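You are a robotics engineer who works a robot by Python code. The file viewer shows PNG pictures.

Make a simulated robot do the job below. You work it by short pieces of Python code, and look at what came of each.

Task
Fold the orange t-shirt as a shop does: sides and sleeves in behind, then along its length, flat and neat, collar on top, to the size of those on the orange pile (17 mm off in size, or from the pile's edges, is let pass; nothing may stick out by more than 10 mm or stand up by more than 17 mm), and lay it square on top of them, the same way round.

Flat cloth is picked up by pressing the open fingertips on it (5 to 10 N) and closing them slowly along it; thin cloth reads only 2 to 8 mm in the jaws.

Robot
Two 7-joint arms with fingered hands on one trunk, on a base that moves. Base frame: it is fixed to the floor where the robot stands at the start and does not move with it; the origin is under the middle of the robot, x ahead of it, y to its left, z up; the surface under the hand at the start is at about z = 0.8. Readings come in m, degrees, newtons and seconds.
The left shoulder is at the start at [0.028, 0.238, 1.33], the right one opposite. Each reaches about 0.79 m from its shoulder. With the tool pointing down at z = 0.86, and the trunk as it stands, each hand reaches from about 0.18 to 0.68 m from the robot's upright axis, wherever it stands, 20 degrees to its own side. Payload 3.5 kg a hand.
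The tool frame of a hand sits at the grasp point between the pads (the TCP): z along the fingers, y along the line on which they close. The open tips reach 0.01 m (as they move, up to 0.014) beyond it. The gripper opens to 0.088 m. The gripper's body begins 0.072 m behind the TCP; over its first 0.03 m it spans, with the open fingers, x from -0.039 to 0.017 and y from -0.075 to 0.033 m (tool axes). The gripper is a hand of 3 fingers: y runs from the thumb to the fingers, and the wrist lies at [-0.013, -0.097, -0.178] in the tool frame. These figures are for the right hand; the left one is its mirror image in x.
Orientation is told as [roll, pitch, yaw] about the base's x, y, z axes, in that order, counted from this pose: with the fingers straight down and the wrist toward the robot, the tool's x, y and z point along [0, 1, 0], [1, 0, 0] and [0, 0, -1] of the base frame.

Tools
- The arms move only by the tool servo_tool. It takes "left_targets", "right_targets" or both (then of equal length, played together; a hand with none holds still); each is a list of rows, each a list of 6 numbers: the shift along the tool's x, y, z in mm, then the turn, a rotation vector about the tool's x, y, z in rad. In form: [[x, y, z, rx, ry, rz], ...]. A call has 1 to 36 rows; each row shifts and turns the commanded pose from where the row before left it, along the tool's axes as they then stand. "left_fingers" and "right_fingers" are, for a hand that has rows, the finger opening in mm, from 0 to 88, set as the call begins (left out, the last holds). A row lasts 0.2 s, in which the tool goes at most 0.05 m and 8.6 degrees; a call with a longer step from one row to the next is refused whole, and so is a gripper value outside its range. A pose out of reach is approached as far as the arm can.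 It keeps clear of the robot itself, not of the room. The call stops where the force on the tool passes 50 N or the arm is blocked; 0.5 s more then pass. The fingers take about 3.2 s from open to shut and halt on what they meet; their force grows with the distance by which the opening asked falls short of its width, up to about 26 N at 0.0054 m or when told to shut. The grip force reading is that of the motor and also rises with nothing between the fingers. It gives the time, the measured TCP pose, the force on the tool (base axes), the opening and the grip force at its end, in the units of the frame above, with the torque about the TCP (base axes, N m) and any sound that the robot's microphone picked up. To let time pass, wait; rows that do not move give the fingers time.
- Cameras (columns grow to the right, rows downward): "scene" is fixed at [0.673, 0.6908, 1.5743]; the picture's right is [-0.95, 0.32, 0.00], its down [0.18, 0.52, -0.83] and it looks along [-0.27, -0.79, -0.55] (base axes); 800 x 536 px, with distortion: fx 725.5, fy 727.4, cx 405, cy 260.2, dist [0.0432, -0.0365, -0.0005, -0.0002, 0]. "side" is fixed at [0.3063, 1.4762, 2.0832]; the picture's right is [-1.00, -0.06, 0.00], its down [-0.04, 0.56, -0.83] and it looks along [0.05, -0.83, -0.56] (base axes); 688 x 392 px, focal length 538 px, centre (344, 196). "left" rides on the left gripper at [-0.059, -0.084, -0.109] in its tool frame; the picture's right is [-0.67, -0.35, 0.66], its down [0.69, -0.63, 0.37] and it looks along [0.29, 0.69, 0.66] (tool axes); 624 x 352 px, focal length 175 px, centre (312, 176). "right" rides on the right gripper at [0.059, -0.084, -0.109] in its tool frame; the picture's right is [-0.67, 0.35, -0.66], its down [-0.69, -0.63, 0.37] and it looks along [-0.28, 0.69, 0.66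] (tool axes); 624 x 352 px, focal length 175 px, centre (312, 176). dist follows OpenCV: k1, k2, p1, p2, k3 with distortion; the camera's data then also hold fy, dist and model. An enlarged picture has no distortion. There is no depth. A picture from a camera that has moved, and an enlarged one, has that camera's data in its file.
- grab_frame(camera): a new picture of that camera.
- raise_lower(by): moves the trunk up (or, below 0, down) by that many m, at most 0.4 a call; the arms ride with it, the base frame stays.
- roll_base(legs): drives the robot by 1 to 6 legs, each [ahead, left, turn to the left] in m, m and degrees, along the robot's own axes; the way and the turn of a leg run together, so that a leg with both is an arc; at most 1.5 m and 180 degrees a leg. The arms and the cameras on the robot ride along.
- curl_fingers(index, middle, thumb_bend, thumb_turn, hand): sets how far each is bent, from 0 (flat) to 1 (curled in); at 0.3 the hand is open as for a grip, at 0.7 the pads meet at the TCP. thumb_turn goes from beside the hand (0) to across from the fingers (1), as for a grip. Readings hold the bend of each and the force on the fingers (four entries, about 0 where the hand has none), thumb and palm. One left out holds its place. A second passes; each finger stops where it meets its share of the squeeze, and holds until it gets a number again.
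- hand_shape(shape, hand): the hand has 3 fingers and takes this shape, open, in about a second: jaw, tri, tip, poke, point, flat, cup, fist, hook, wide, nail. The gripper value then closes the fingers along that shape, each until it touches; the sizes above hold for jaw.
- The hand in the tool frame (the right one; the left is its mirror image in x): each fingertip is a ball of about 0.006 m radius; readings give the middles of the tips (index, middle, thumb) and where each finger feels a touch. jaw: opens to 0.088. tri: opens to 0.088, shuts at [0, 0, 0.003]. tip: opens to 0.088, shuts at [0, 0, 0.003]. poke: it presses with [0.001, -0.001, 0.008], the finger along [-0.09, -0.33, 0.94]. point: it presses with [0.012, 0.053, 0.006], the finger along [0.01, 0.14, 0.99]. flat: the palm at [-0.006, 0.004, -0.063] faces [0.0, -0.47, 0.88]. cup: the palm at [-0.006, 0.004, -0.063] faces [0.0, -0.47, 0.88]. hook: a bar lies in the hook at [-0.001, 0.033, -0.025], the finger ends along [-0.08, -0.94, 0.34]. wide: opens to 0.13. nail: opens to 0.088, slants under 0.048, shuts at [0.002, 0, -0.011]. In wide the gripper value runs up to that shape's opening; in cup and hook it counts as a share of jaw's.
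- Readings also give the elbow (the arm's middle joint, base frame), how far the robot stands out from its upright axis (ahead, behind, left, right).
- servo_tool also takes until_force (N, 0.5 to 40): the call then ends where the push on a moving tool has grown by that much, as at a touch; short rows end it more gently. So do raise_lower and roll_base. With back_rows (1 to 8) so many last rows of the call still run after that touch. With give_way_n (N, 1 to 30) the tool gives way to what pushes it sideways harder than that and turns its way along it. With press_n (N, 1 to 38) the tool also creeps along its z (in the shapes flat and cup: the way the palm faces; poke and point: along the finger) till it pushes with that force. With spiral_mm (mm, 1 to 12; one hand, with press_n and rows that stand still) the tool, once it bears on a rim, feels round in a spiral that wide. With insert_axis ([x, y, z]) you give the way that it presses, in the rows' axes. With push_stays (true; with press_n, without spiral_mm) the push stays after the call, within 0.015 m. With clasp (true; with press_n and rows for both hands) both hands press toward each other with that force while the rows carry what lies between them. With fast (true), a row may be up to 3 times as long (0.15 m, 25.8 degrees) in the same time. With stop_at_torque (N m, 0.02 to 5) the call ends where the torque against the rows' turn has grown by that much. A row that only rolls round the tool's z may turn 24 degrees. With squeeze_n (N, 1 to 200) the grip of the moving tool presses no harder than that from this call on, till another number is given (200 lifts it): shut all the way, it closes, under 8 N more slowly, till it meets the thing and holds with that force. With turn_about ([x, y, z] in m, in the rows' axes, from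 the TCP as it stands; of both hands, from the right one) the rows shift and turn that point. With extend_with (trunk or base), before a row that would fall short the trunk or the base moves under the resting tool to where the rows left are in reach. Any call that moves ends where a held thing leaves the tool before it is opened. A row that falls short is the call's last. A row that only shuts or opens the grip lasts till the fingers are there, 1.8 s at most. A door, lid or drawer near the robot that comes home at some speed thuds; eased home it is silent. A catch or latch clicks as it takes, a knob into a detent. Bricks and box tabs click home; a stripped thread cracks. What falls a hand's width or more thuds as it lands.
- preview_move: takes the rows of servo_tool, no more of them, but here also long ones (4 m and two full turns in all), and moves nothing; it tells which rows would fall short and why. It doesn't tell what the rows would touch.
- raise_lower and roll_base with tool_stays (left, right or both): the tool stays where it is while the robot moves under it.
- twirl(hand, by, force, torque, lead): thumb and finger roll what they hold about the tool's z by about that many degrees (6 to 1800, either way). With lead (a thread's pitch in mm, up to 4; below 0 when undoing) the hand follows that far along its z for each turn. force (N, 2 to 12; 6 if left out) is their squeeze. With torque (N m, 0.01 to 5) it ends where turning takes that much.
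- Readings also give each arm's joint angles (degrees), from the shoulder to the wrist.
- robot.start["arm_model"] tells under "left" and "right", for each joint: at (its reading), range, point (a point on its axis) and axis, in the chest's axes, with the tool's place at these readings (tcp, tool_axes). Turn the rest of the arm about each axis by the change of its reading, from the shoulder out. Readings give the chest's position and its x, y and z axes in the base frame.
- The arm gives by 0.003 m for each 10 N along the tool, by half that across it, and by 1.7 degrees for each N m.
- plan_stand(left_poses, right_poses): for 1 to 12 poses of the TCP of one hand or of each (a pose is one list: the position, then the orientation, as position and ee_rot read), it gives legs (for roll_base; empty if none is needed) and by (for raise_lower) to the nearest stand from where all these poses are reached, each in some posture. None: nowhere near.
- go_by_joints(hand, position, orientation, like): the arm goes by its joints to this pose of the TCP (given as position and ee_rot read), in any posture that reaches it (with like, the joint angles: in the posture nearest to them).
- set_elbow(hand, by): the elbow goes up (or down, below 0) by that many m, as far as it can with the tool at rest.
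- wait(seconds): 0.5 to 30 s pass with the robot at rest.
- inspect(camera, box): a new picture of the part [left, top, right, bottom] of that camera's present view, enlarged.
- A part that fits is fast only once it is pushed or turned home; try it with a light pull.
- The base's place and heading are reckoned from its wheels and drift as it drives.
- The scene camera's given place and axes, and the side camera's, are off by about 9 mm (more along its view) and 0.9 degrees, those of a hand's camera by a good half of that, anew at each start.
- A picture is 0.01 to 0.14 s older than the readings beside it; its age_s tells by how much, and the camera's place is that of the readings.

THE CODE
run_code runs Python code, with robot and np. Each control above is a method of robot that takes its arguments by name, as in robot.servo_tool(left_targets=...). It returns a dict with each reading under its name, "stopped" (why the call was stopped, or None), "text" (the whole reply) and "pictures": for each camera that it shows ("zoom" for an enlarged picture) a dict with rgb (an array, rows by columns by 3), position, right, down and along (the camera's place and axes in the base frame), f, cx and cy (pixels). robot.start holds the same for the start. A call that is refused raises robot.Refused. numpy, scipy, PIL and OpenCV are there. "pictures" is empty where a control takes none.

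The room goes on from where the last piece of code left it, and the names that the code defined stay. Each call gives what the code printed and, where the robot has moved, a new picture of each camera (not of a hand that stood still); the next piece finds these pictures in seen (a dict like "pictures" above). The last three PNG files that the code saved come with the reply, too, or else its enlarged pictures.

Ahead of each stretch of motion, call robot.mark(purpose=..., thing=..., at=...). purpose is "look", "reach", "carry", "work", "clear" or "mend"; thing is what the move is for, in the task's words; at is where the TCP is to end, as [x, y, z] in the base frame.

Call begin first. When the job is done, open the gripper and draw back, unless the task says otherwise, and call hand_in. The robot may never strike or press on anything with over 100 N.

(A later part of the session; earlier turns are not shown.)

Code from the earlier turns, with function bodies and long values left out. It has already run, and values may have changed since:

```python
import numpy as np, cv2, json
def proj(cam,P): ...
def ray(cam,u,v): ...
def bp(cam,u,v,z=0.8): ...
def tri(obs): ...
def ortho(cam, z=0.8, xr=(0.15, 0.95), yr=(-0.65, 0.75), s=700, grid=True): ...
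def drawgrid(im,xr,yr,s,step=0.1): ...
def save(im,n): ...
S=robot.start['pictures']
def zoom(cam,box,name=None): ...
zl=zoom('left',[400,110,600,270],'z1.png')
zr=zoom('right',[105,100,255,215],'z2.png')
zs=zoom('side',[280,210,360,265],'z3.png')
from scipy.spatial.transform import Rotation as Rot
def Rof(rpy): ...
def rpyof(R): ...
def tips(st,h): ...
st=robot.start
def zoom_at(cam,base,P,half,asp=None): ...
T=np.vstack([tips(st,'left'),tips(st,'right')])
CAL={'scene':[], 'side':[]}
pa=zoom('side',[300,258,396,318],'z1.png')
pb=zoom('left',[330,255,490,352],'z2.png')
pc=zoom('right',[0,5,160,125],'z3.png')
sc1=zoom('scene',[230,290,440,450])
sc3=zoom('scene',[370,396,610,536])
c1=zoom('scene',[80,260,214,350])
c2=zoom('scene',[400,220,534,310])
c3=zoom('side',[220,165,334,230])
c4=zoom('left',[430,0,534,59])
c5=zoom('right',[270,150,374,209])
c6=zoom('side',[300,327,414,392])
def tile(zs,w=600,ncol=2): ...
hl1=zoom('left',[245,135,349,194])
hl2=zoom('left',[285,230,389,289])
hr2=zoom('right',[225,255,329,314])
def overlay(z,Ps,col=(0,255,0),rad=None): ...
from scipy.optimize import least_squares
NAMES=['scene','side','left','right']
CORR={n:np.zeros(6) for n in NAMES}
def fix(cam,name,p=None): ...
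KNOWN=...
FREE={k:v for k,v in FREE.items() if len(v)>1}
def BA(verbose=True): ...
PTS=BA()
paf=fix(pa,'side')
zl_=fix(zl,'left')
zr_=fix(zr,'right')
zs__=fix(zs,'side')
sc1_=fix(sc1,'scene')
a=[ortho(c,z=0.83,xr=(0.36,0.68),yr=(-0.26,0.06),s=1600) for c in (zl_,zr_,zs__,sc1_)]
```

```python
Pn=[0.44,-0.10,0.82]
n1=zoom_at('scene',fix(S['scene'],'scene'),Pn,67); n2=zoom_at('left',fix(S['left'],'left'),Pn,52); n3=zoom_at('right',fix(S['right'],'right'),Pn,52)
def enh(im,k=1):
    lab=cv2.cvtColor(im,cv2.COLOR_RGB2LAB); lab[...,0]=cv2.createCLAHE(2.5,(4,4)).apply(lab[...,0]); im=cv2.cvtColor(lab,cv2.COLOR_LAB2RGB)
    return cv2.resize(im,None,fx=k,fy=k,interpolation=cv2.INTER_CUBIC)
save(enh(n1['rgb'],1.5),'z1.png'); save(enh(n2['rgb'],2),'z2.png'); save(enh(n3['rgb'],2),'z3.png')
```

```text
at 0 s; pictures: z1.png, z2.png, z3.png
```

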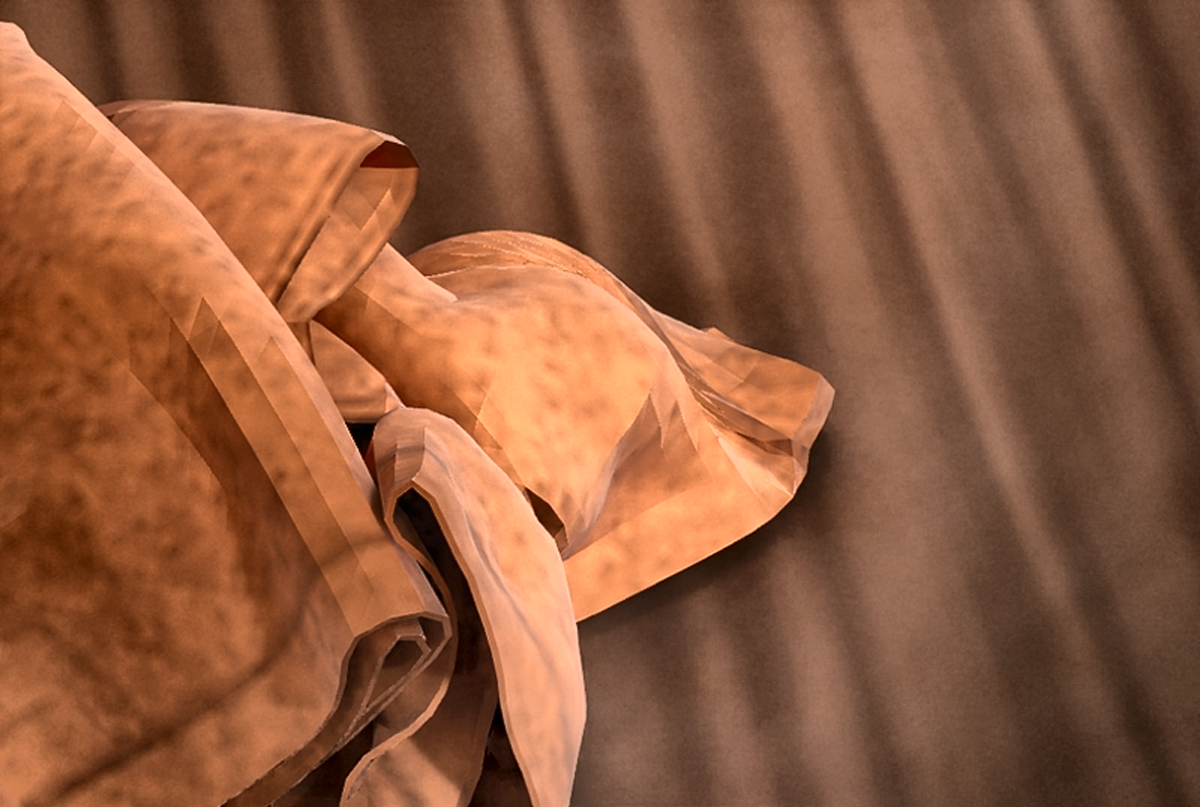

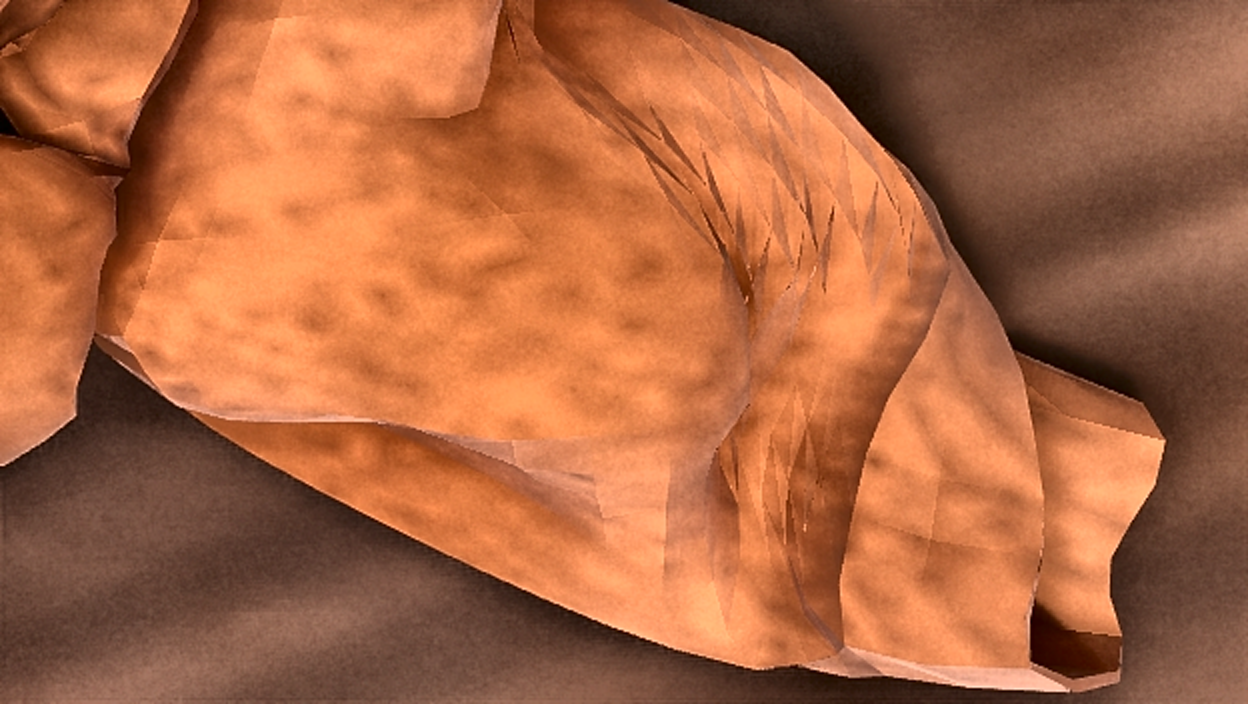

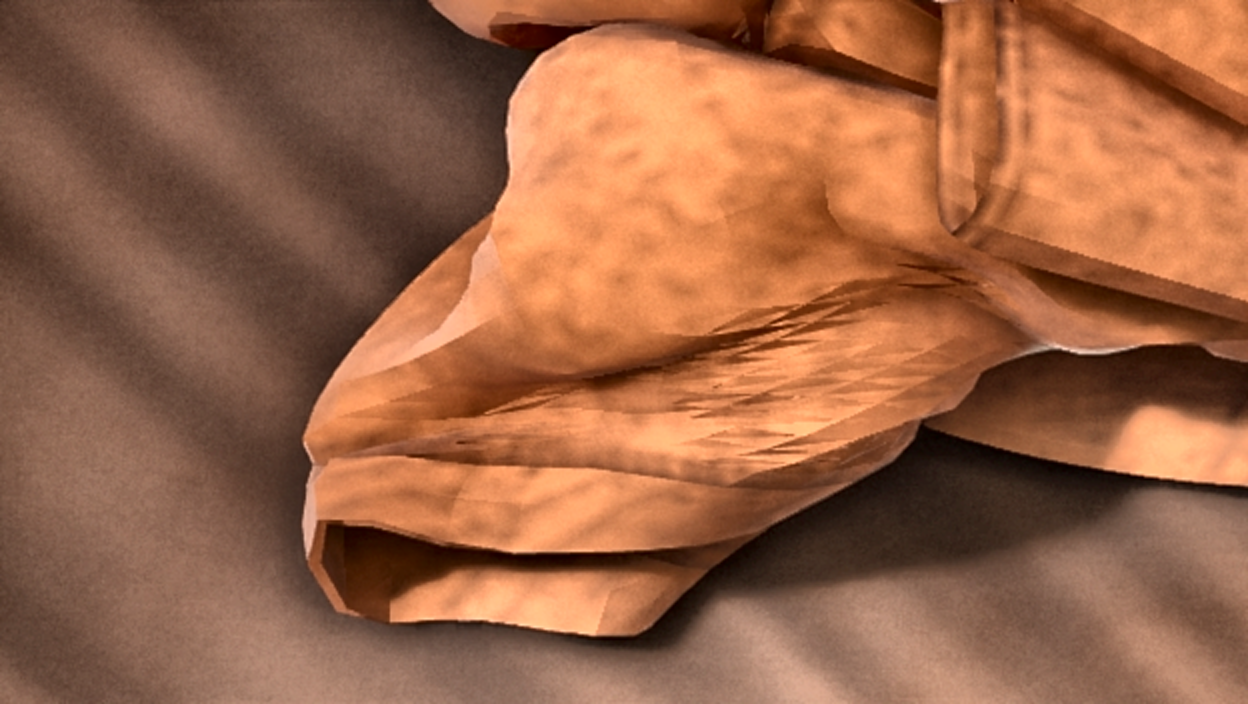

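```python
sd=fix(S['side'],'side'); sc=fix(S['scene'],'scene')
w=zoom('side',[490,320,688,392],'z1.png')
print('floor line',bp(sd,520,349,0.0),bp(sd,680,365,0.0))
# wall corner: vertical line
def hl(c,u,v):
    d=ray(c,u,v); return c['position'][:2],d[:2]/np.linalg.norm(d[:2])
L=[hl(fix(c1,'scene'),262,10),hl(fix(c3,'side'),223,20),hl(fix(c4,'left'),323,60)]
A=np.zeros((2,2));b=np.zeros(2)
for p,d in L:
    M=np.eye(2)-np.outer(d,d);A+=M;b+=M@p
print('wall corner',np.linalg.solve(A,b))
n1f=fix(n1,'scene');n2f=fix(n2,'left');n3f=fix(n3,'right')
print('neck pt',tri([(n1f,830/1.5,390/1.5),(n2f,1070/2,690/2),(n3f,320/2,535/2)]))
print('collar base',tri([(n1f,793/1.5,492/1.5),(n2f,770/2,668/2),(n3f,307/2,440/2)]))
print('seam far',bp(n1f,580/1.5,622/1.5,0.805),bp(n2f,190/2,410/2,0.805),bp(n3f,490/2,215/2,0.805))
print('bump',tri([(n1f,520/1.5,490/1.5),(n2f,200/2,410/2)]))
print(robot.start['text'])
```

```text
floor line [-0.41640467 -0.33297542  0.        ] [-1.14620035 -0.28539258  0.        ]
wall corner [ 0.80506289 -0.42515043]
neck pt (array([ 0.40065605, -0.09770287,  0.81559023]), array([0.0006, 0.0011, 0.001 ]))
collar base (array([ 0.4115774 , -0.08398391,  0.80652647]), array([0.0002, 0.0003, 0.0002]))
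seam far [ 0.4551892  -0.06644943  0.805     ] [ 0.45828412 -0.06808582  0.805     ] [ 0.44871864 -0.06944103  0.805     ]
bump (array([ 0.46001349, -0.06625706,  0.83551836]), array([0.0051, 0.0051]))
clock: 0.0
left_position: [0.5143, 0.0512, 1.1077]
left_ee_rot: [-0.1, 0.1, 0.0]
left_ft_force: [0.0, 0.0, 0.0]
left_torque: [0.0, 0.0, 0.0]
left_width: 0.0876
left_grasp_force: 0.1
left_shape: jaw
left_bend: [0.3, 0.3, 0.3, 0.97]
left_finger forces: [0.0, 0.1, 0.1, 0.0, 0.0, 0.0]
left_fingertips: [[-0.0045, 0.0489, 0.0024], [0.009, 0.0498, 0.0031], [-0.0003, -0.0503, 0.0007]]
left_joint angles: [50.2, 17.9, -35.0, 98.8, 61.2, -123.1, 92.7]
left_elbow: [0.273, 0.278, 1.157]
right_position: [0.403, -0.2577, 1.1137]
right_ee_rot: [0.1, 0.1, 0.1]
right_ft_force: [0.0, 0.0, 0.0]
right_torque: [0.0, 0.0, 0.0]
right_width: 0.0876
right_grasp_force: 0.0
right_shape: jaw
right_bend: [0.3, 0.3, 0.3, 0.97]
right_finger forces: [0.0, 0.0, 0.0, 0.0, 0.1, 0.1]
right_fingertips: [[0.0046, 0.0493, 0.0022], [-0.0094, 0.0505, 0.0033], [0.0008, -0.0502, 0.0017]]
right_joint angles: [19.5, 14.0, 6.2, 133.0, 77.7, -152.4, 73.2]
right_elbow: [0.145, -0.308, 1.057]
trunk travel left (down, up): [-0.397, 0.058]
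robot x, y, heading: [0.0021, 0.0002, -0.1]
stands out: [0.58, 0.24, 0.34, 0.36]
chest position: [-0.0242, -0.0006, 1.3226]
chest axes: [[0.9999, 0.0, -0.0122], [0.0, 1.0, 0.0005], [0.0122, -0.0005, 0.9999]]
at 0 s; pictures: z1.png
```

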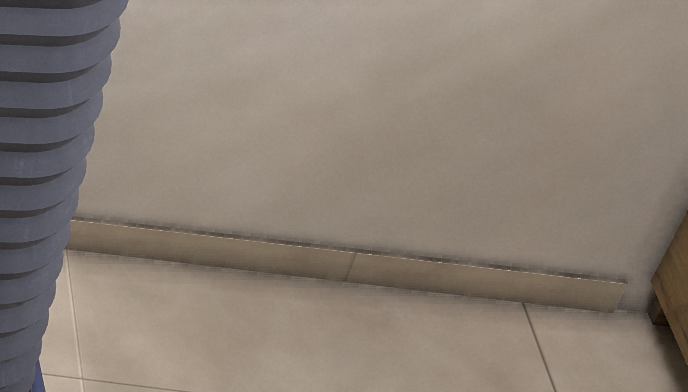

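```python
wf=fix(w,'side'); print(bp(wf,70,248,0.0),bp(wf,612,312,0.0))
AM=robot.start['arm_model']
def fk(h,q,chest=None):
    m=AM[h]; R=np.eye(3); t=np.zeros(3); pts=[]; axs=[]
    for i in range(7):
        a=np.array(m['axis'][i]); a=a/np.linalg.norm(a); p=np.array(m['point'][i])
        pts.append(R@p+t); axs.append(R@a)
        Ri=Rot.from_rotvec(a*np.radians(q[i]-m['at'][i])).as_matrix()
        t=t+R@(p-Ri@p); R=R@Ri
    tcp=R@np.array(m['tcp'])+t; Rt=R@np.array(m['tool_axes']).T
    pts=np.array(pts); axs=np.array(axs)
    if chest is not None:
        cp,cR=chest; tcp=cR@tcp+cp; Rt=cR@Rt; pts=pts@cR.T+cp; axs=axs@cR.T
    return tcp,Rt,pts,axs
def chest_of(st): return np.array(st['chest position']),np.array(st['chest axes']).T
ch=chest_of(st)
for h in ('left','right'):
    tcp,Rt,pts,axs=fk(h,st[h+'_joint angles'],ch); print(h,tcp,st[h+'_position'],rpyof(Rt)); print(np.round(pts,3))
    # sign check via geometry
    print(np.round((pts-tcp)@Rt,3)); print(np.round(axs@Rt,2))
def jac(h,q,ch):
    tcp,Rt,pts,axs=fk(h,q,ch)
    return np.vstack([np.cross(axs,tcp-pts).T,axs.T]),tcp,Rt,pts
def ik(h,P,R,q0,ch,it=60):
    q=np.array(q0,float); rg=np.array(AM[h]['range'])
    for k in range(it):
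        J,tcp,Rt,pts=jac(h,q,ch)
        e=np.concatenate([P-tcp,0.2*Rot.from_matrix(R@Rt.T).as_rotvec()]); J[3:]*=0.2
        if np.linalg.norm(e)<2e-4: break
        Wt=np.ones(7)
        for _ in range(2):
            Jw=J*Wt; dq=Wt*(Jw.T@np.linalg.solve(Jw@Jw.T+1e-4*np.eye(6),e))
            Wt[((q>=rg[:,1]-2.01)&(dq>0))|((q<=rg[:,0]+2.01)&(dq<0))]=0
        dq=np.degrees(dq); dq*=min(1,12/max(1e-9,np.abs(dq).max())); q=np.clip(q+dq,rg[:,0]+2,rg[:,1]-2)
    return q,np.linalg.norm(e),pts
TH=np.radians(-4.95); U=np.array([np.cos(TH),np.sin(TH),0]); V=np.array([-np.sin(TH),np.cos(TH),0]); O=np.array([0.190,-0.364,0])
def uv_(P): P=np.asarray(P,float); return np.stack([(P-O)@U,(P-O)@V],-1)
def W_(u,v,z): return O+u*U+v*V+np.array([0,0,z])
print(uv_([[.8045,-.4186,0],[.805,-.425,0],[.2589,.469,0],[.4701,.0553,0],[.4879,.2328,0],[.28,.0719,0],[.2984,.2451,0],[.4985,.0983,0],[.5075,.1976,0],[0,0,0],[.145,-.308,0]]).round(3))
```

```text
[-0.3669584  -0.32022468  0.        ] [-1.07168876 -0.25784333  0.        ]
left [0.51184071 0.05128166 1.1093789 ] [0.5143, 0.0512, 1.1077] [-0.16058869  0.0338312  -0.00229471]
[[0.013 0.173 1.323]
 [0.028 0.238 1.33 ]
 [0.097 0.256 1.274]
 [0.273 0.278 1.157]
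 [0.335 0.211 1.188]
 [0.415 0.064 1.287]
 [0.448 0.064 1.243]]
[[ 0.121 -0.499 -0.214]
 [ 0.186 -0.483 -0.221]
 [ 0.205 -0.415 -0.165]
 [ 0.226 -0.239 -0.048]
 [ 0.16  -0.177 -0.079]
 [ 0.013 -0.097 -0.178]
 [ 0.013 -0.064 -0.134]]
[[-0.95 -0.    0.3 ]
 [-0.23  0.65 -0.73]
 [-0.2  -0.76 -0.61]
 [-0.65 -0.37  0.67]
 [ 0.76 -0.41  0.51]
 [ 0.04 -0.99  0.12]
 [ 0.   -0.6  -0.8 ]]
right [ 0.4005094  -0.25741687  1.11549764] [0.403, -0.2577, 1.1137] [0.0214556  0.06014406 0.11359079]
[[ 0.013 -0.173  1.323]
 [ 0.02  -0.24   1.324]
 [ 0.049 -0.26   1.241]
 [ 0.145 -0.308  1.057]
 [ 0.213 -0.299  1.124]
 [ 0.304 -0.27   1.293]
 [ 0.337 -0.27   1.249]]
[[ 0.085 -0.387 -0.207]
 [ 0.018 -0.381 -0.208]
 [-0.002 -0.352 -0.125]
 [-0.05  -0.256  0.059]
 [-0.041 -0.188 -0.008]
 [-0.013 -0.097 -0.178]
 [-0.013 -0.064 -0.134]]
[[-0.96  0.   -0.3 ]
 [-0.1  -0.95  0.31]
 [-0.23  0.32  0.92]
 [-0.97 -0.08 -0.21]
 [ 0.15  0.47 -0.87]
 [-0.25  0.96 -0.1 ]
 [ 0.    0.6   0.8 ]]
[[ 0.617 -0.001]
 [ 0.618 -0.008]
 [-0.003  0.836]
 [ 0.243  0.442]
 [ 0.245  0.62 ]
 [ 0.052  0.442]
 [ 0.055  0.616]
 [ 0.267  0.487]
 [ 0.268  0.587]
 [-0.221  0.346]
 [-0.05   0.052]]
at 0 s; pictures: none, as the robot has not moved
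```

```python
b1=zoom('side',[360,280,556,392],'z1.png'); b2=zoom('scene',[460,150,800,536],'z2.png'); b3=zoom('left',[130,220,330,352],'z3.png')
b1f=fix(b1,'side')
# overlay of robot-frame rectangles
im=np.ascontiguousarray(sd['rgb'].copy()); im=cv2.resize(im,None,fx=2,fy=2,interpolation=cv2.INTER_CUBIC)
for z,col in ((0.0,(255,0,0)),(0.2,(0,255,0)),(1.0,(0,255,255))):
    for r in (0.15,0.24):
        a=np.linspace(0,2*np.pi,60); P=np.stack([r*np.cos(a),r*np.sin(a),np.full(60,z)],1)
        cv2.polylines(im,[(proj(sd,P)[0]*2).astype('i4')],True,col,1)
save(im,'z3.png')
```

```text
at 0 s; pictures: z1.png, z2.png, z3.png
```

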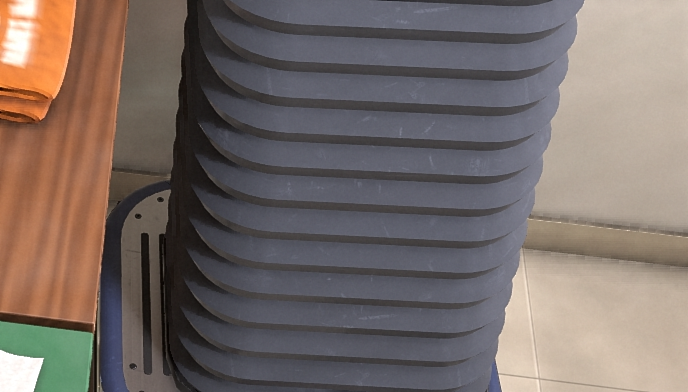

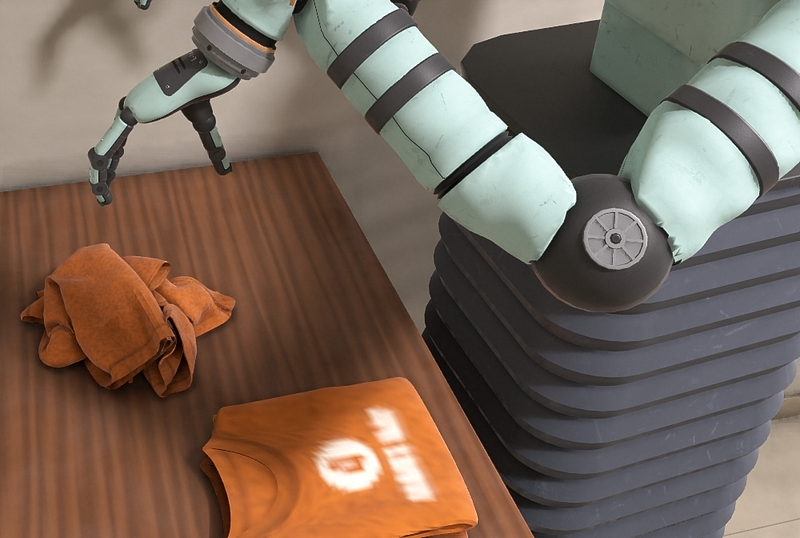

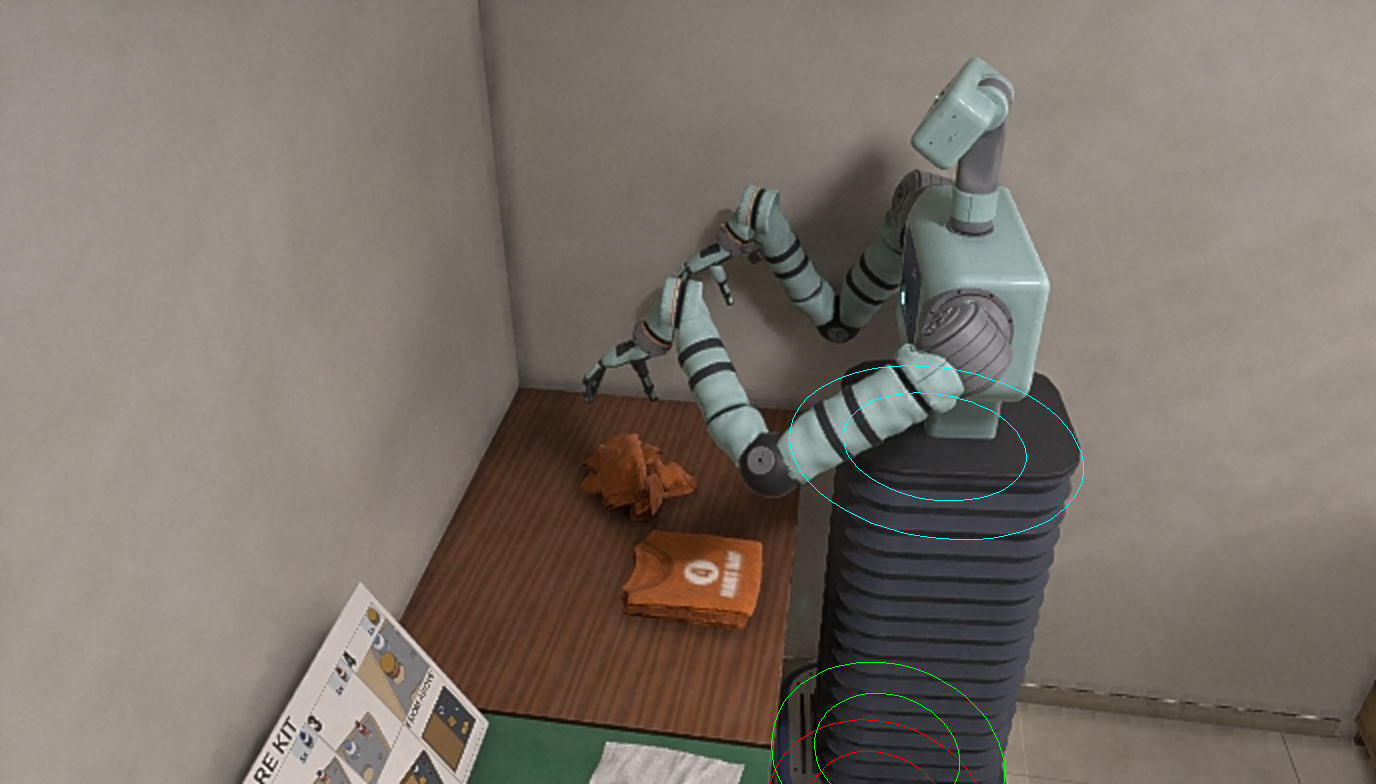

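```python
for x in (0.66,0.70,0.74,0.78):
    r=robot.plan_stand(right_poses=[[x,-0.24,0.81,0,0,0]]); print(x,r['text'])
print(robot.plan_stand(left_poses=[[0.5,-0.2,0.81,0,0,-40]])['text'])
def rows_between(P0,R0_,P1,R1,n):
    rows=[]; Pp,Rp=P0,R0_; rv=Rot.from_matrix(R0_.T@R1).as_rotvec()
    for k in range(1,n+1):
        P=P0+(P1-P0)*k/n; R=R0_@Rot.from_rotvec(rv*k/n).as_matrix()
        rows.append(list(Rp.T@(P-Pp)*1000)+list(Rot.from_matrix(Rp.T@R).as_rotvec())); Pp,Rp=P,R
    return rows
P0=np.array(st['right_position']);R0_=Rof(st['right_ee_rot'])
r=robot.preview_move(right_targets=rows_between(P0,R0_,np.array([0.72,-0.2,0.81]),Rof([0,0,0]),10)); print(r)
r=robot.preview_move(right_targets=rows_between(P0,R0_,np.array([0.44,-0.08,0.81]),Rof([0,0,110]),15)); print(r)
```

```text
0.66 legs: []
by: -0.3
0.7 legs: [[0.075, 0.0, 0.0]]
by: -0.2
0.74 legs: [[0.075, 0.0, 0.0]]
by: -0.3
0.78 legs: [[0.075, 0.0, 0.0], [0.0, 0.0, 15.0]]
by: -0.3
legs: [[0.0, 0.0, -15.0]]
by: -0.2
{'stopped': None, 'text': 'right hand would fall short: row 8, 9, 10 (row 8: the arm is stretched; short by 0.01 m and 0.0 degrees; the last pose is in reach with the trunk moved by -0.25 m; with extend_with the robot looks for a place from which the rows are in reach)\nright fingertips at the last pose, as now bent (base frame): [[0.768, -0.195, 0.81], [0.769, -0.209, 0.809], [0.669, -0.2, 0.811]]', 'right hand would fall short': 'row 8, 9, 10 (row 8: the arm is stretched; short by 0.01 m and 0.0 degrees; the last pose is in reach with the trunk moved by -0.25 m; with extend_with the robot looks for a place from which the rows are in reach)', 'right fingertips at the last pose, as now bent (base frame)': [[0.768, -0.195, 0.81], [0.769, -0.209, 0.809], [0.669, -0.2, 0.811]], 'pictures': {}}
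{'stopped': None, 'text': 'every row is in reach\nright fingertips at the last pose, as now bent (base frame): [[0.417, -0.035, 0.81], [0.43, -0.029, 0.809], [0.456, -0.126, 0.811]]', 'every row is in reach': '', 'right fingertips at the last pose, as now bent (base frame)': [[0.417, -0.035, 0.81], [0.43, -0.029, 0.809], [0.456, -0.126, 0.811]], 'pictures': {}}
at 0 s; pictures: scene, side
```

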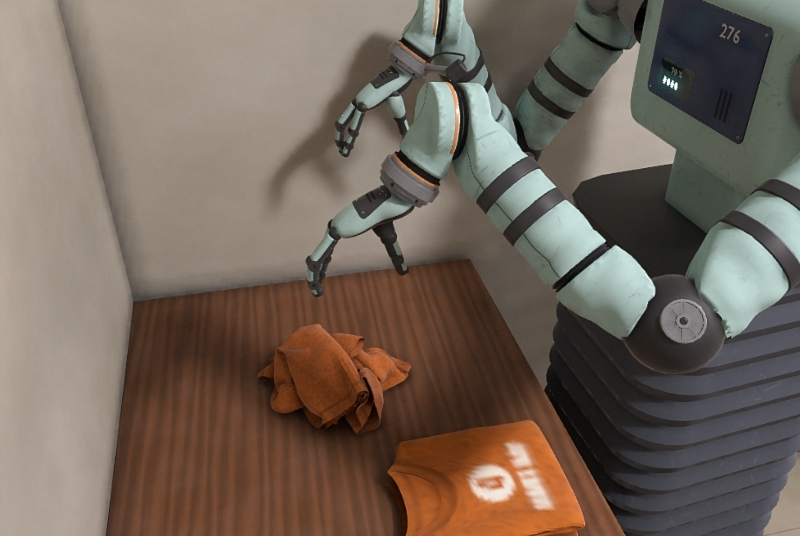

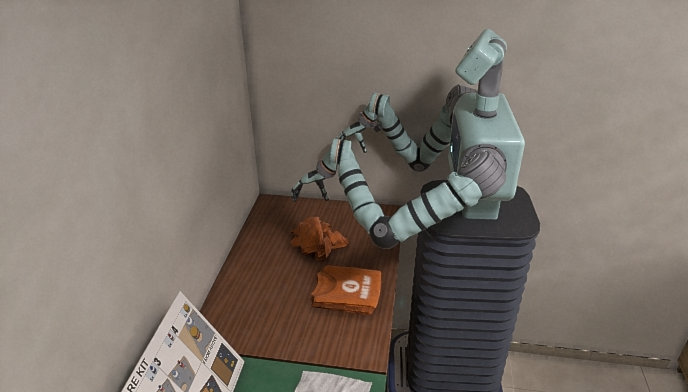

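```python
def Rz(d): return Rot.from_euler('z',d,degrees=True).as_matrix()
CH0=chest_of(robot.start)
def chest_at(x,y,hd,dz=0):
    return Rz(hd)@(CH0[0]-[0.0021,0.0002,0])+[x,y,dz], Rz(hd)@CH0[1]
def clear(pts): # wall clearance of elbow and wrist (minus radius)
    return (uv_(pts[[3,4,5,6]])[:,1]+0.01-0.052).min()
def track(h,q0,poses,ch):
    q=np.array(q0,float); out=[]
    for P,R in poses:
        q,e,pts=ik(h,P,R,q,ch); out.append((q.copy(),e,pts))
    return out
def lin(P0,R0_,P1,R1,n):
    rv=Rot.from_matrix(R0_.T@R1).as_rotvec()
    return [(P0+(P1-P0)*k/n,R0_@Rot.from_rotvec(rv*k/n).as_matrix()) for k in range(1,n+1)]
np.set_printoptions(suppress=True,linewidth=160,precision=3)
for stand in [(0,0,0),(0,0.1,-5),(0,0.15,-5),(0,0.12,-15),(0,0.2,-15)]:
    ch=chest_at(*stand); q0=st['right_joint angles']; tcp,Rt,_,_=fk('right',q0,ch)
    ps=lin(tcp,Rt,np.array([0.44,-0.08,0.92]),Rof([0,0,105]),14)+lin(np.array([0.44,-0.08,0.92]),Rof([0,0,105]),np.array([0.44,-0.08,0.81]),Rof([0,0,105]),3)
    o=track('right',q0,ps,ch)
    print(stand,'q',o[-1][0].round(),'err',round(max(a[1] for a in o),4),'elbow',o[-1][2][3],'clear',round(min(clear(a[2]) for a in o),3))
```

```text
(0, 0, 0) q [ 37.   2.  -8.  40.  76. -94. -73.] err 0.0001 elbow [ 0.216 -0.226  1.095] clear 0.005
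(0, 0.1, -5) q [ 43.   7.  -3.  28.  77. -98. -85.] err 0.0001 elbow [ 0.222 -0.164  1.12 ] clear 0.088
(0, 0.15, -5) q [ 46.  11.   2.  20.  77. -98. -92.] err 0.0002 elbow [ 0.234 -0.134  1.137] clear 0.131
(0, 0.12, -15) q [ 56.   1.  -1.   6.  69. -87. -98.] err 0.0236 elbow [ 0.204 -0.145  1.148] clear 0.089
(0, 0.2, -15) q [  57.    8.    5.    4.   67.  -91. -104.] err 0.0327 elbow [ 0.202 -0.102  1.155] clear 0.138
at 0 s; pictures: none, as the robot has not moved
```

```python
b2f=fix(b2,'scene')
print('col corner',tri([(sc,582,182),(sd,427,183)]))
for stand in [(0,0.09,-12,-0.10),(0,0.09,-12,-0.15)]:
    ch=chest_at(*stand); q0=st['right_joint angles']; tcp,Rt,_,_=fk('right',q0,ch)
    A=np.array([0.44,-0.08,0.90]); B=np.array([0.44,-0.08,0.81]); RA=Rof([0,0,105])
    ps=lin(tcp,Rt,A,RA,14)+lin(A,RA,B,RA,3)+lin(B,RA,np.array([0.42,-0.12,1.0]),Rof([0,0,70]),5)+lin(np.array([0.42,-0.12,1.0]),Rof([0,0,70]),np.array([0.42,-0.17,1.25]),Rof([0,-40,-10]),10)
    o=track('right',q0,ps,ch)
    print(stand,tcp)
    for k in (6,13,16,21,26,31): print(o[k][0].round(),round(o[k][1],4),o[k][2][3],round(clear(o[k][2]),3))
    print('left',fk('left',st['left_joint angles'],ch)[0])
print(Rof([0,-40,0]))
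```

```text
col corner (array([ 0.132, -0.117,  1.077]), array([0.003, 0.003]))
(0, 0.09, -12, -0.1) [ 0.336 -0.245  1.015]
[  24.   13.    1.  110.   90. -129.   13.] 0.0 [ 0.099 -0.234  0.965] 0.079
[  44.    5.   -6.   66.  106. -140.  -34.] 0.0 [ 0.195 -0.189  1.025] 0.133
[  43.    1.   -2.   49.   85. -122.  -60.] 0.0 [ 0.191 -0.17   1.019] 0.151
[  38.   14.   -3.   97.  109. -138.    8.] 0.0 [ 0.166 -0.237  1.011] 0.083
[  36.   11.    6.  125.   83. -128.   32.] 0.0 [ 0.159 -0.227  1.002] 0.092
[  48.    6.    0.  136.   45. -133.   58.] 0.0 [ 0.208 -0.193  1.041] 0.13
left [0.509 0.034 1.009]
(0, 0.09, -12, -0.15) [ 0.336 -0.245  0.965]
[  27.   13.    3.  112.   95. -136.   20.] 0.0 [ 0.113 -0.236  0.923] 0.079
[  47.    7.   -7.   71.  118. -149.  -20.] 0.0 [ 0.205 -0.197  0.989] 0.126
[  43.   -1.    4.   60.   91. -138.  -45.] 0.0 [ 0.191 -0.16   0.967] 0.162
[  44.   17.   -3.   98.  118. -144.   19.] 0.0 [ 0.186 -0.25   0.987] 0.072
[  45.   16.    6.  124.   93. -135.   43.] 0.0 [ 0.19  -0.248  0.991] 0.073
[  58.   14.   -0.  132.   62. -146.   75.] 0.0 [ 0.237 -0.229  1.048] 0.096
left [0.509 0.034 0.959]
[[ 0.     0.766  0.643]
 [ 1.     0.     0.   ]
 [ 0.     0.643 -0.766]]
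at 0 s; pictures: none, as the robot has not moved
```

```python
def show(r,hands=('left','right')):
    print('t',r.get('clock'),'stopped',r.get('stopped'),'base',r.get('robot x, y, heading'),'chest',r.get('chest position'))
    for h in hands:
        if h+'_position' in r:
            print(h,r[h+'_position'],r[h+'_ee_rot'],'F',r.get(h+'_ft_force'),'w',r.get(h+'_width'),'g',r.get(h+'_grasp_force'),'ff',r.get(h+'_finger forces'),'q',r.get(h+'_joint angles'),'el',r.get(h+'_elbow'),'el_v',round(float(uv_(r[h+'_elbow'])[1]),3))
    known=set(robot.start.keys())
    for k,v in r.items():
        if k not in known: print('  ',k,':',v)
ST=dict(robot.start)
def upd(r):
    ST.update({k:v for k,v in r.items() if k!='pictures'}); return r
robot.mark(purpose='reach',thing='orange t-shirt, shoulder',at=[0.44,-0.08,0.81])
r=upd(robot.roll_base(legs=[[-0.009,0.089,-12]])); show(r)
r=upd(robot.raise_lower(by=-0.10)); show(r); print(r['text'])
```

```text
t 1.8 stopped None base [-0.0024, 0.0897, -11.5] chest [-0.0232, 0.0993, 1.3226]
left [0.5146, 0.0376, 1.1076] [-0.2, 0.1, -12.0] F [0.2, 0.3, 2.7] w 0.0876 g 0.0 ff [0.1, 0.0, 0.1, 0.1, 0.0, 0.0] q [50.3, 17.9, -35.0, 98.7, 61.2, -123.1, 92.6] el [0.326, 0.306, 1.157] el_v 0.679
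right [0.3418, -0.2416, 1.1147] [0.0, 0.2, -11.9] F [-1.7, -1.0, 1.7] w 0.0876 g 0.0 ff [0.1, 0.0, 0.0, 0.1, 0.0, 0.0] q [19.7, 14.0, 6.3, 132.8, 77.9, -152.5, 73.3] el [0.078, -0.24, 1.058] el_v 0.114
t 2.9 stopped the arm was blocked (right forearm on something outside, right, 1.03 m up); the commanded pose is now the measured one base [-0.0024, 0.0894, -11.5] chest [-0.0194, 0.0983, 1.2927]
left [0.5145, 0.036, 1.0714] [-0.2, 0.1, -12.0] F [1.3, -1.2, 2.3] w 0.0876 g 0.1 ff [0.1, 0.0, 0.0, 0.0, 0.0, 0.0] q [47.3, 13.4, -30.6, 99.2, 56.4, -125.2, 88.8] el [0.313, 0.2911, 1.107] el_v 0.663
right [0.3423, -0.2396, 1.0782] [0.1, 0.2, -11.8] F [1.0, 0.3, 0.3] w 0.0876 g 0.0 ff [0.0, 0.1, 0.0, 0.0, 0.1, 0.1] q [18.4, 28.4, -1.4, 133.4, 78.5, -139.5, 78.6] el [0.058, -0.304, 1.049] el_v 0.048
   the right forearm leant on something, up to 53 N : 
   stops so far : 1
clock: 2.9
left_position: [0.5145, 0.036, 1.0714]
left_ee_rot: [-0.2, 0.1, -12.0]
left_ft_force: [1.3, -1.2, 2.3]
left_torque: [0.46, 0.28, 0.04]
left_width: 0.0876
left_grasp_force: 0.1
left_shape: jaw
left_bend: [0.3, 0.3, 0.3, 0.97]
left_finger forces: [0.1, 0.0, 0.0, 0.0, 0.0, 0.0]
left_fingertips: [[-0.0045, 0.0489, 0.0024], [0.009, 0.0498, 0.0031], [-0.0003, -0.0503, 0.0007]]
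left_joint angles: [47.3, 13.4, -30.6, 99.2, 56.4, -125.2, 88.8]
left_elbow: [0.313, 0.2911, 1.107]
right_position: [0.3423, -0.2396, 1.0782]
right_ee_rot: [0.1, 0.2, -11.8]
right_ft_force: [1.0, 0.3, 0.3]
right_torque: [0.03, 0.12, 0.0]
right_width: 0.0876
right_grasp_force: 0.0
right_shape: jaw
right_bend: [0.3, 0.3, 0.3, 0.97]
right_finger forces: [0.0, 0.1, 0.0, 0.0, 0.1, 0.1]
right_fingertips: [[0.0046, 0.0493, 0.0022], [-0.0094, 0.0505, 0.0033], [0.0008, -0.0502, 0.0017]]
right_joint angles: [18.4, 28.4, -1.4, 133.4, 78.5, -139.5, 78.6]
right_elbow: [0.058, -0.304, 1.049]
the right forearm leant on something, up to 53 N
trunk travel left (down, up): [-0.367, 0.088]
robot x, y, heading: [-0.0024, 0.0894, -11.5]
stands out: [0.58, 0.26, 0.33, 0.44]
chest position: [-0.0194, 0.0983, 1.2927]
chest axes: [[0.9779, -0.2077, -0.0239], [0.2077, 0.9782, -0.0022], [0.0238, -0.0029, 0.9997]]
stops so far: 1
stopped: the arm was blocked (right forearm on something outside, right, 1.03 m up); the commanded pose is now the measured one
at 3 s; pictures: scene, right, left, side
```

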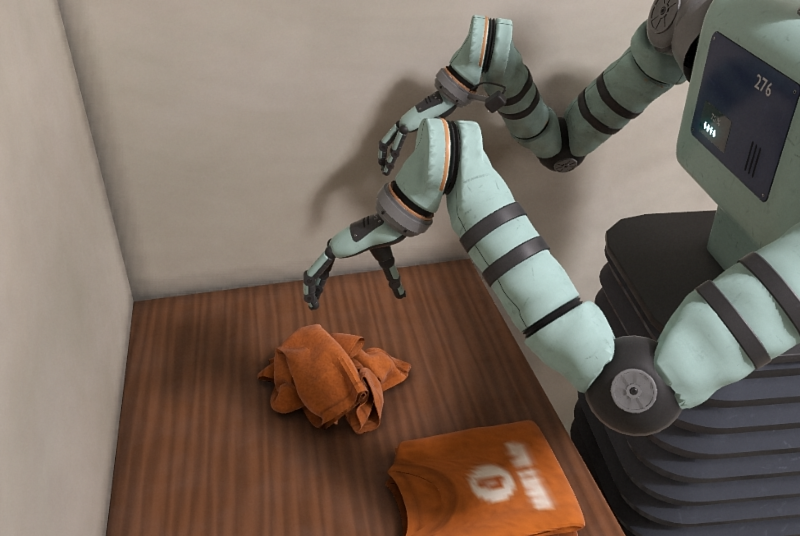

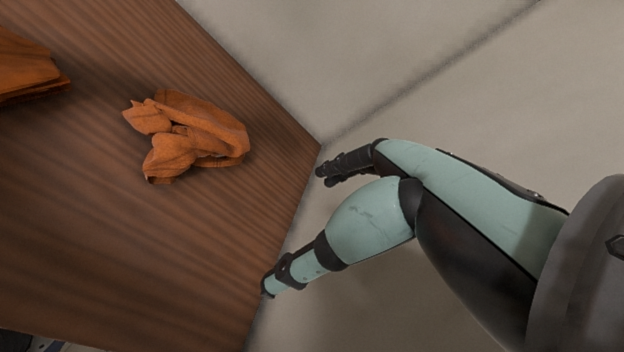

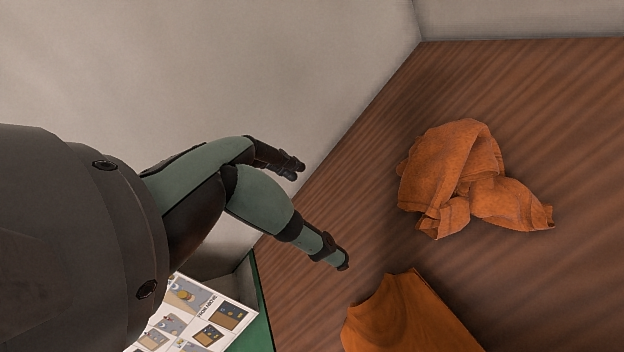

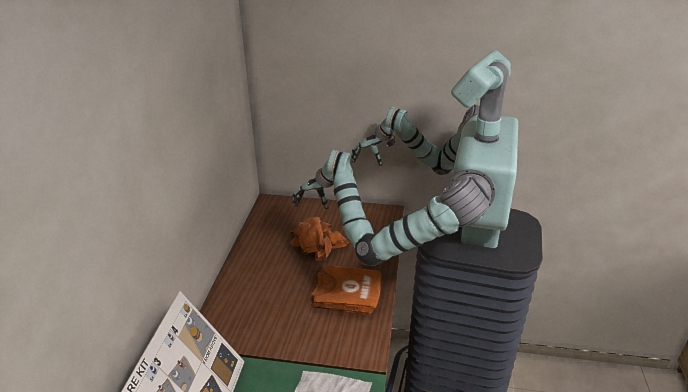

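```python
LOG=[dict(robot.start,pictures=None),dict(ST)]
def upd(r):
    ST.update({k:v for k,v in r.items() if k!='pictures'}); LOG.append(dict(ST)); return r
def leg_to(x,y,hd):
    x0,y0,h0=ST['robot x, y, heading']; dh=hd-h0; a=np.radians(dh)
    d=Rz(-(h0+dh/2))@np.array([x-x0,y-y0,0]); k=1 if abs(a)<1e-6 else (a/2)/np.sin(a/2)
    return [float(d[0]*k),float(d[1]*k),float(dh)]
robot.mark(purpose='mend',thing='right elbow away from the wall',at=[0.29,-0.17,1.08])
print(leg_to(0,0.22,-18))
r=upd(robot.roll_base(legs=[leg_to(0,0.22,-18)])); show(r)
```

```text
[-0.03094669678969766, 0.12697532431707076, -6.5]
t 4.7 stopped None base [0.0017, 0.2195, -18.2] chest [-0.0169, 0.2307, 1.2929]
left [0.5065, 0.1087, 1.0711] [-0.4, 0.2, -18.5] F [-0.5, -2.1, 1.5] w 0.0876 g 0.0 ff [0.0, 0.1, 0.1, 0.0, 0.1, 0.0] q [47.2, 13.5, -30.5, 99.2, 56.5, -125.0, 88.6] el [0.335, 0.385, 1.107] el_v 0.759
right [0.3052, -0.1451, 1.0776] [0.0, 0.2, -18.3] F [0.2, -0.7, -0.6] w 0.0876 g 0.1 ff [0.0, 0.0, 0.1, 0.0, 0.1, 0.0] q [18.4, 28.1, -1.7, 133.4, 77.9, -139.2, 78.3] el [0.015, -0.177, 1.049] el_v 0.171
   the right forearm leant on something, up to 13 N : 
   stops so far : 1
at 5 s; pictures: scene, right, left, side
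```

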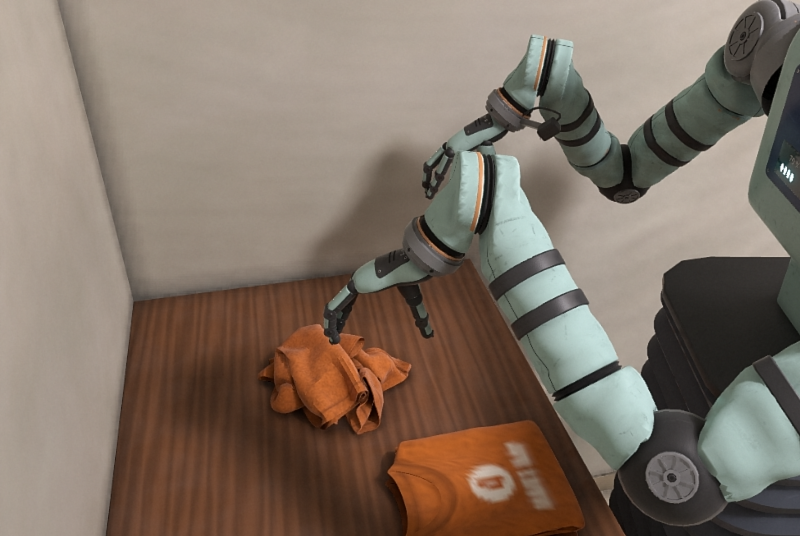

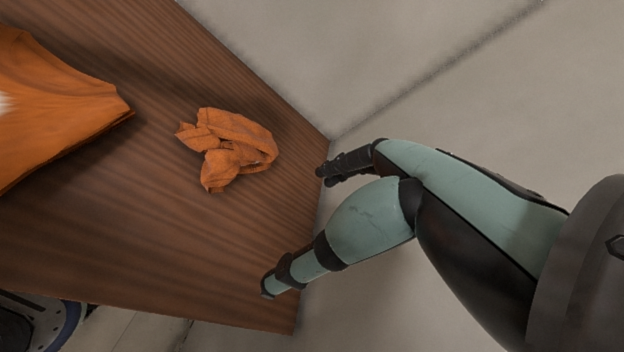

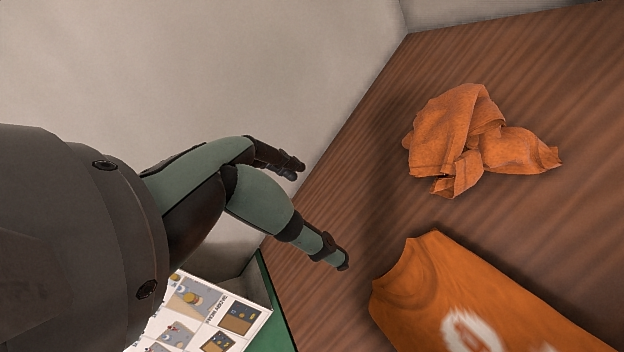

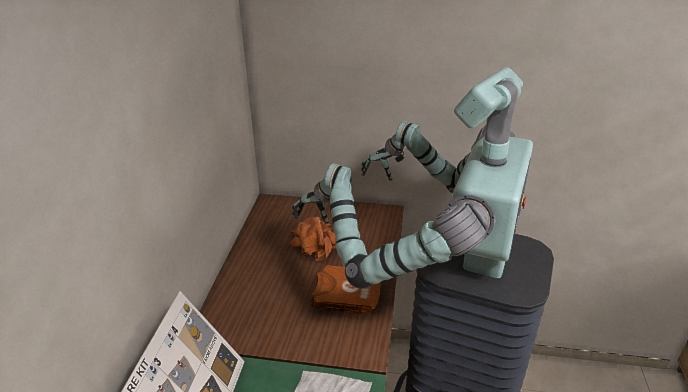

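```python
DR=np.zeros(3)  # world = Rz(DR[2]) about base * reckoned + DR[:2]
def r2w(P):
    b=np.array(list(ST['robot x, y, heading'][:2])+[0]); return (np.asarray(P,float)-b)@Rz(DR[2]).T+b+[DR[0],DR[1],0]
def w2r(P):
    b=np.array(list(ST['robot x, y, heading'][:2])+[0]); return (np.asarray(P,float)-b-[DR[0],DR[1],0])@Rz(DR[2])+b
def F(cam,name):
    c=fix(cam,name)
    if name in('left','right'):
        R=Rz(DR[2]); c=dict(c,position=r2w(c['position']),right=R@c['right'],down=R@c['down'],along=R@c['along'])
    return c
def grab(name): return F(robot.grab_frame(camera=name)['pictures'][name],name)
def Z(name,P,half):
    base=F(S[name],name) if name in('scene','side') else grab(name)
    H,W=base['rgb'].shape[:2]; uv,_=proj(base,P); hw=half; hh=half*H/W
    l=np.clip(uv[0]-hw,0,W-2*hw); t=np.clip(uv[1]-hh,0,H-2*hh)
    return F(zoom(name,[l,t,l+2*hw,t+2*hh]),name)
def wtips(h): return r2w(tips(ST,h))
TL,TR=wtips('left'),wtips('right')
a=Z('scene',TL.mean(0),70); b=Z('side',TL.mean(0),57); c=Z('side',TR.mean(0),57); d=Z('scene',TR[0],67)
TT=np.vstack([TL,TR])
save(tile([dict(z,rgb=overlay(z,TT)) for z in (a,d,b,c)]),'z1.png')
for z in (a,d,b,c): print(np.round(proj(z,TT)[0]).tolist(),z['f'])
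```

```text
[[235.0, 254.0], [225.0, 303.0], [753.0, 264.0], [770.0, -521.0], [764.0, -544.0], [1166.0, -529.0]] 4150.3
[[-153.0, 1080.0], [-164.0, 1131.0], [387.0, 1091.0], [405.0, 272.0], [398.0, 247.0], [818.0, 263.0]] 4332.6
[[293.0, 179.0], [280.0, 194.0], [461.0, 222.0], [684.0, -63.0], [691.0, -73.0], [848.0, -34.0]] 3247.6
[[-99.0, 432.0], [-112.0, 447.0], [69.0, 476.0], [292.0, 190.0], [299.0, 180.0], [456.0, 219.0]] 3247.6
at 5 s; pictures: z1.png
```

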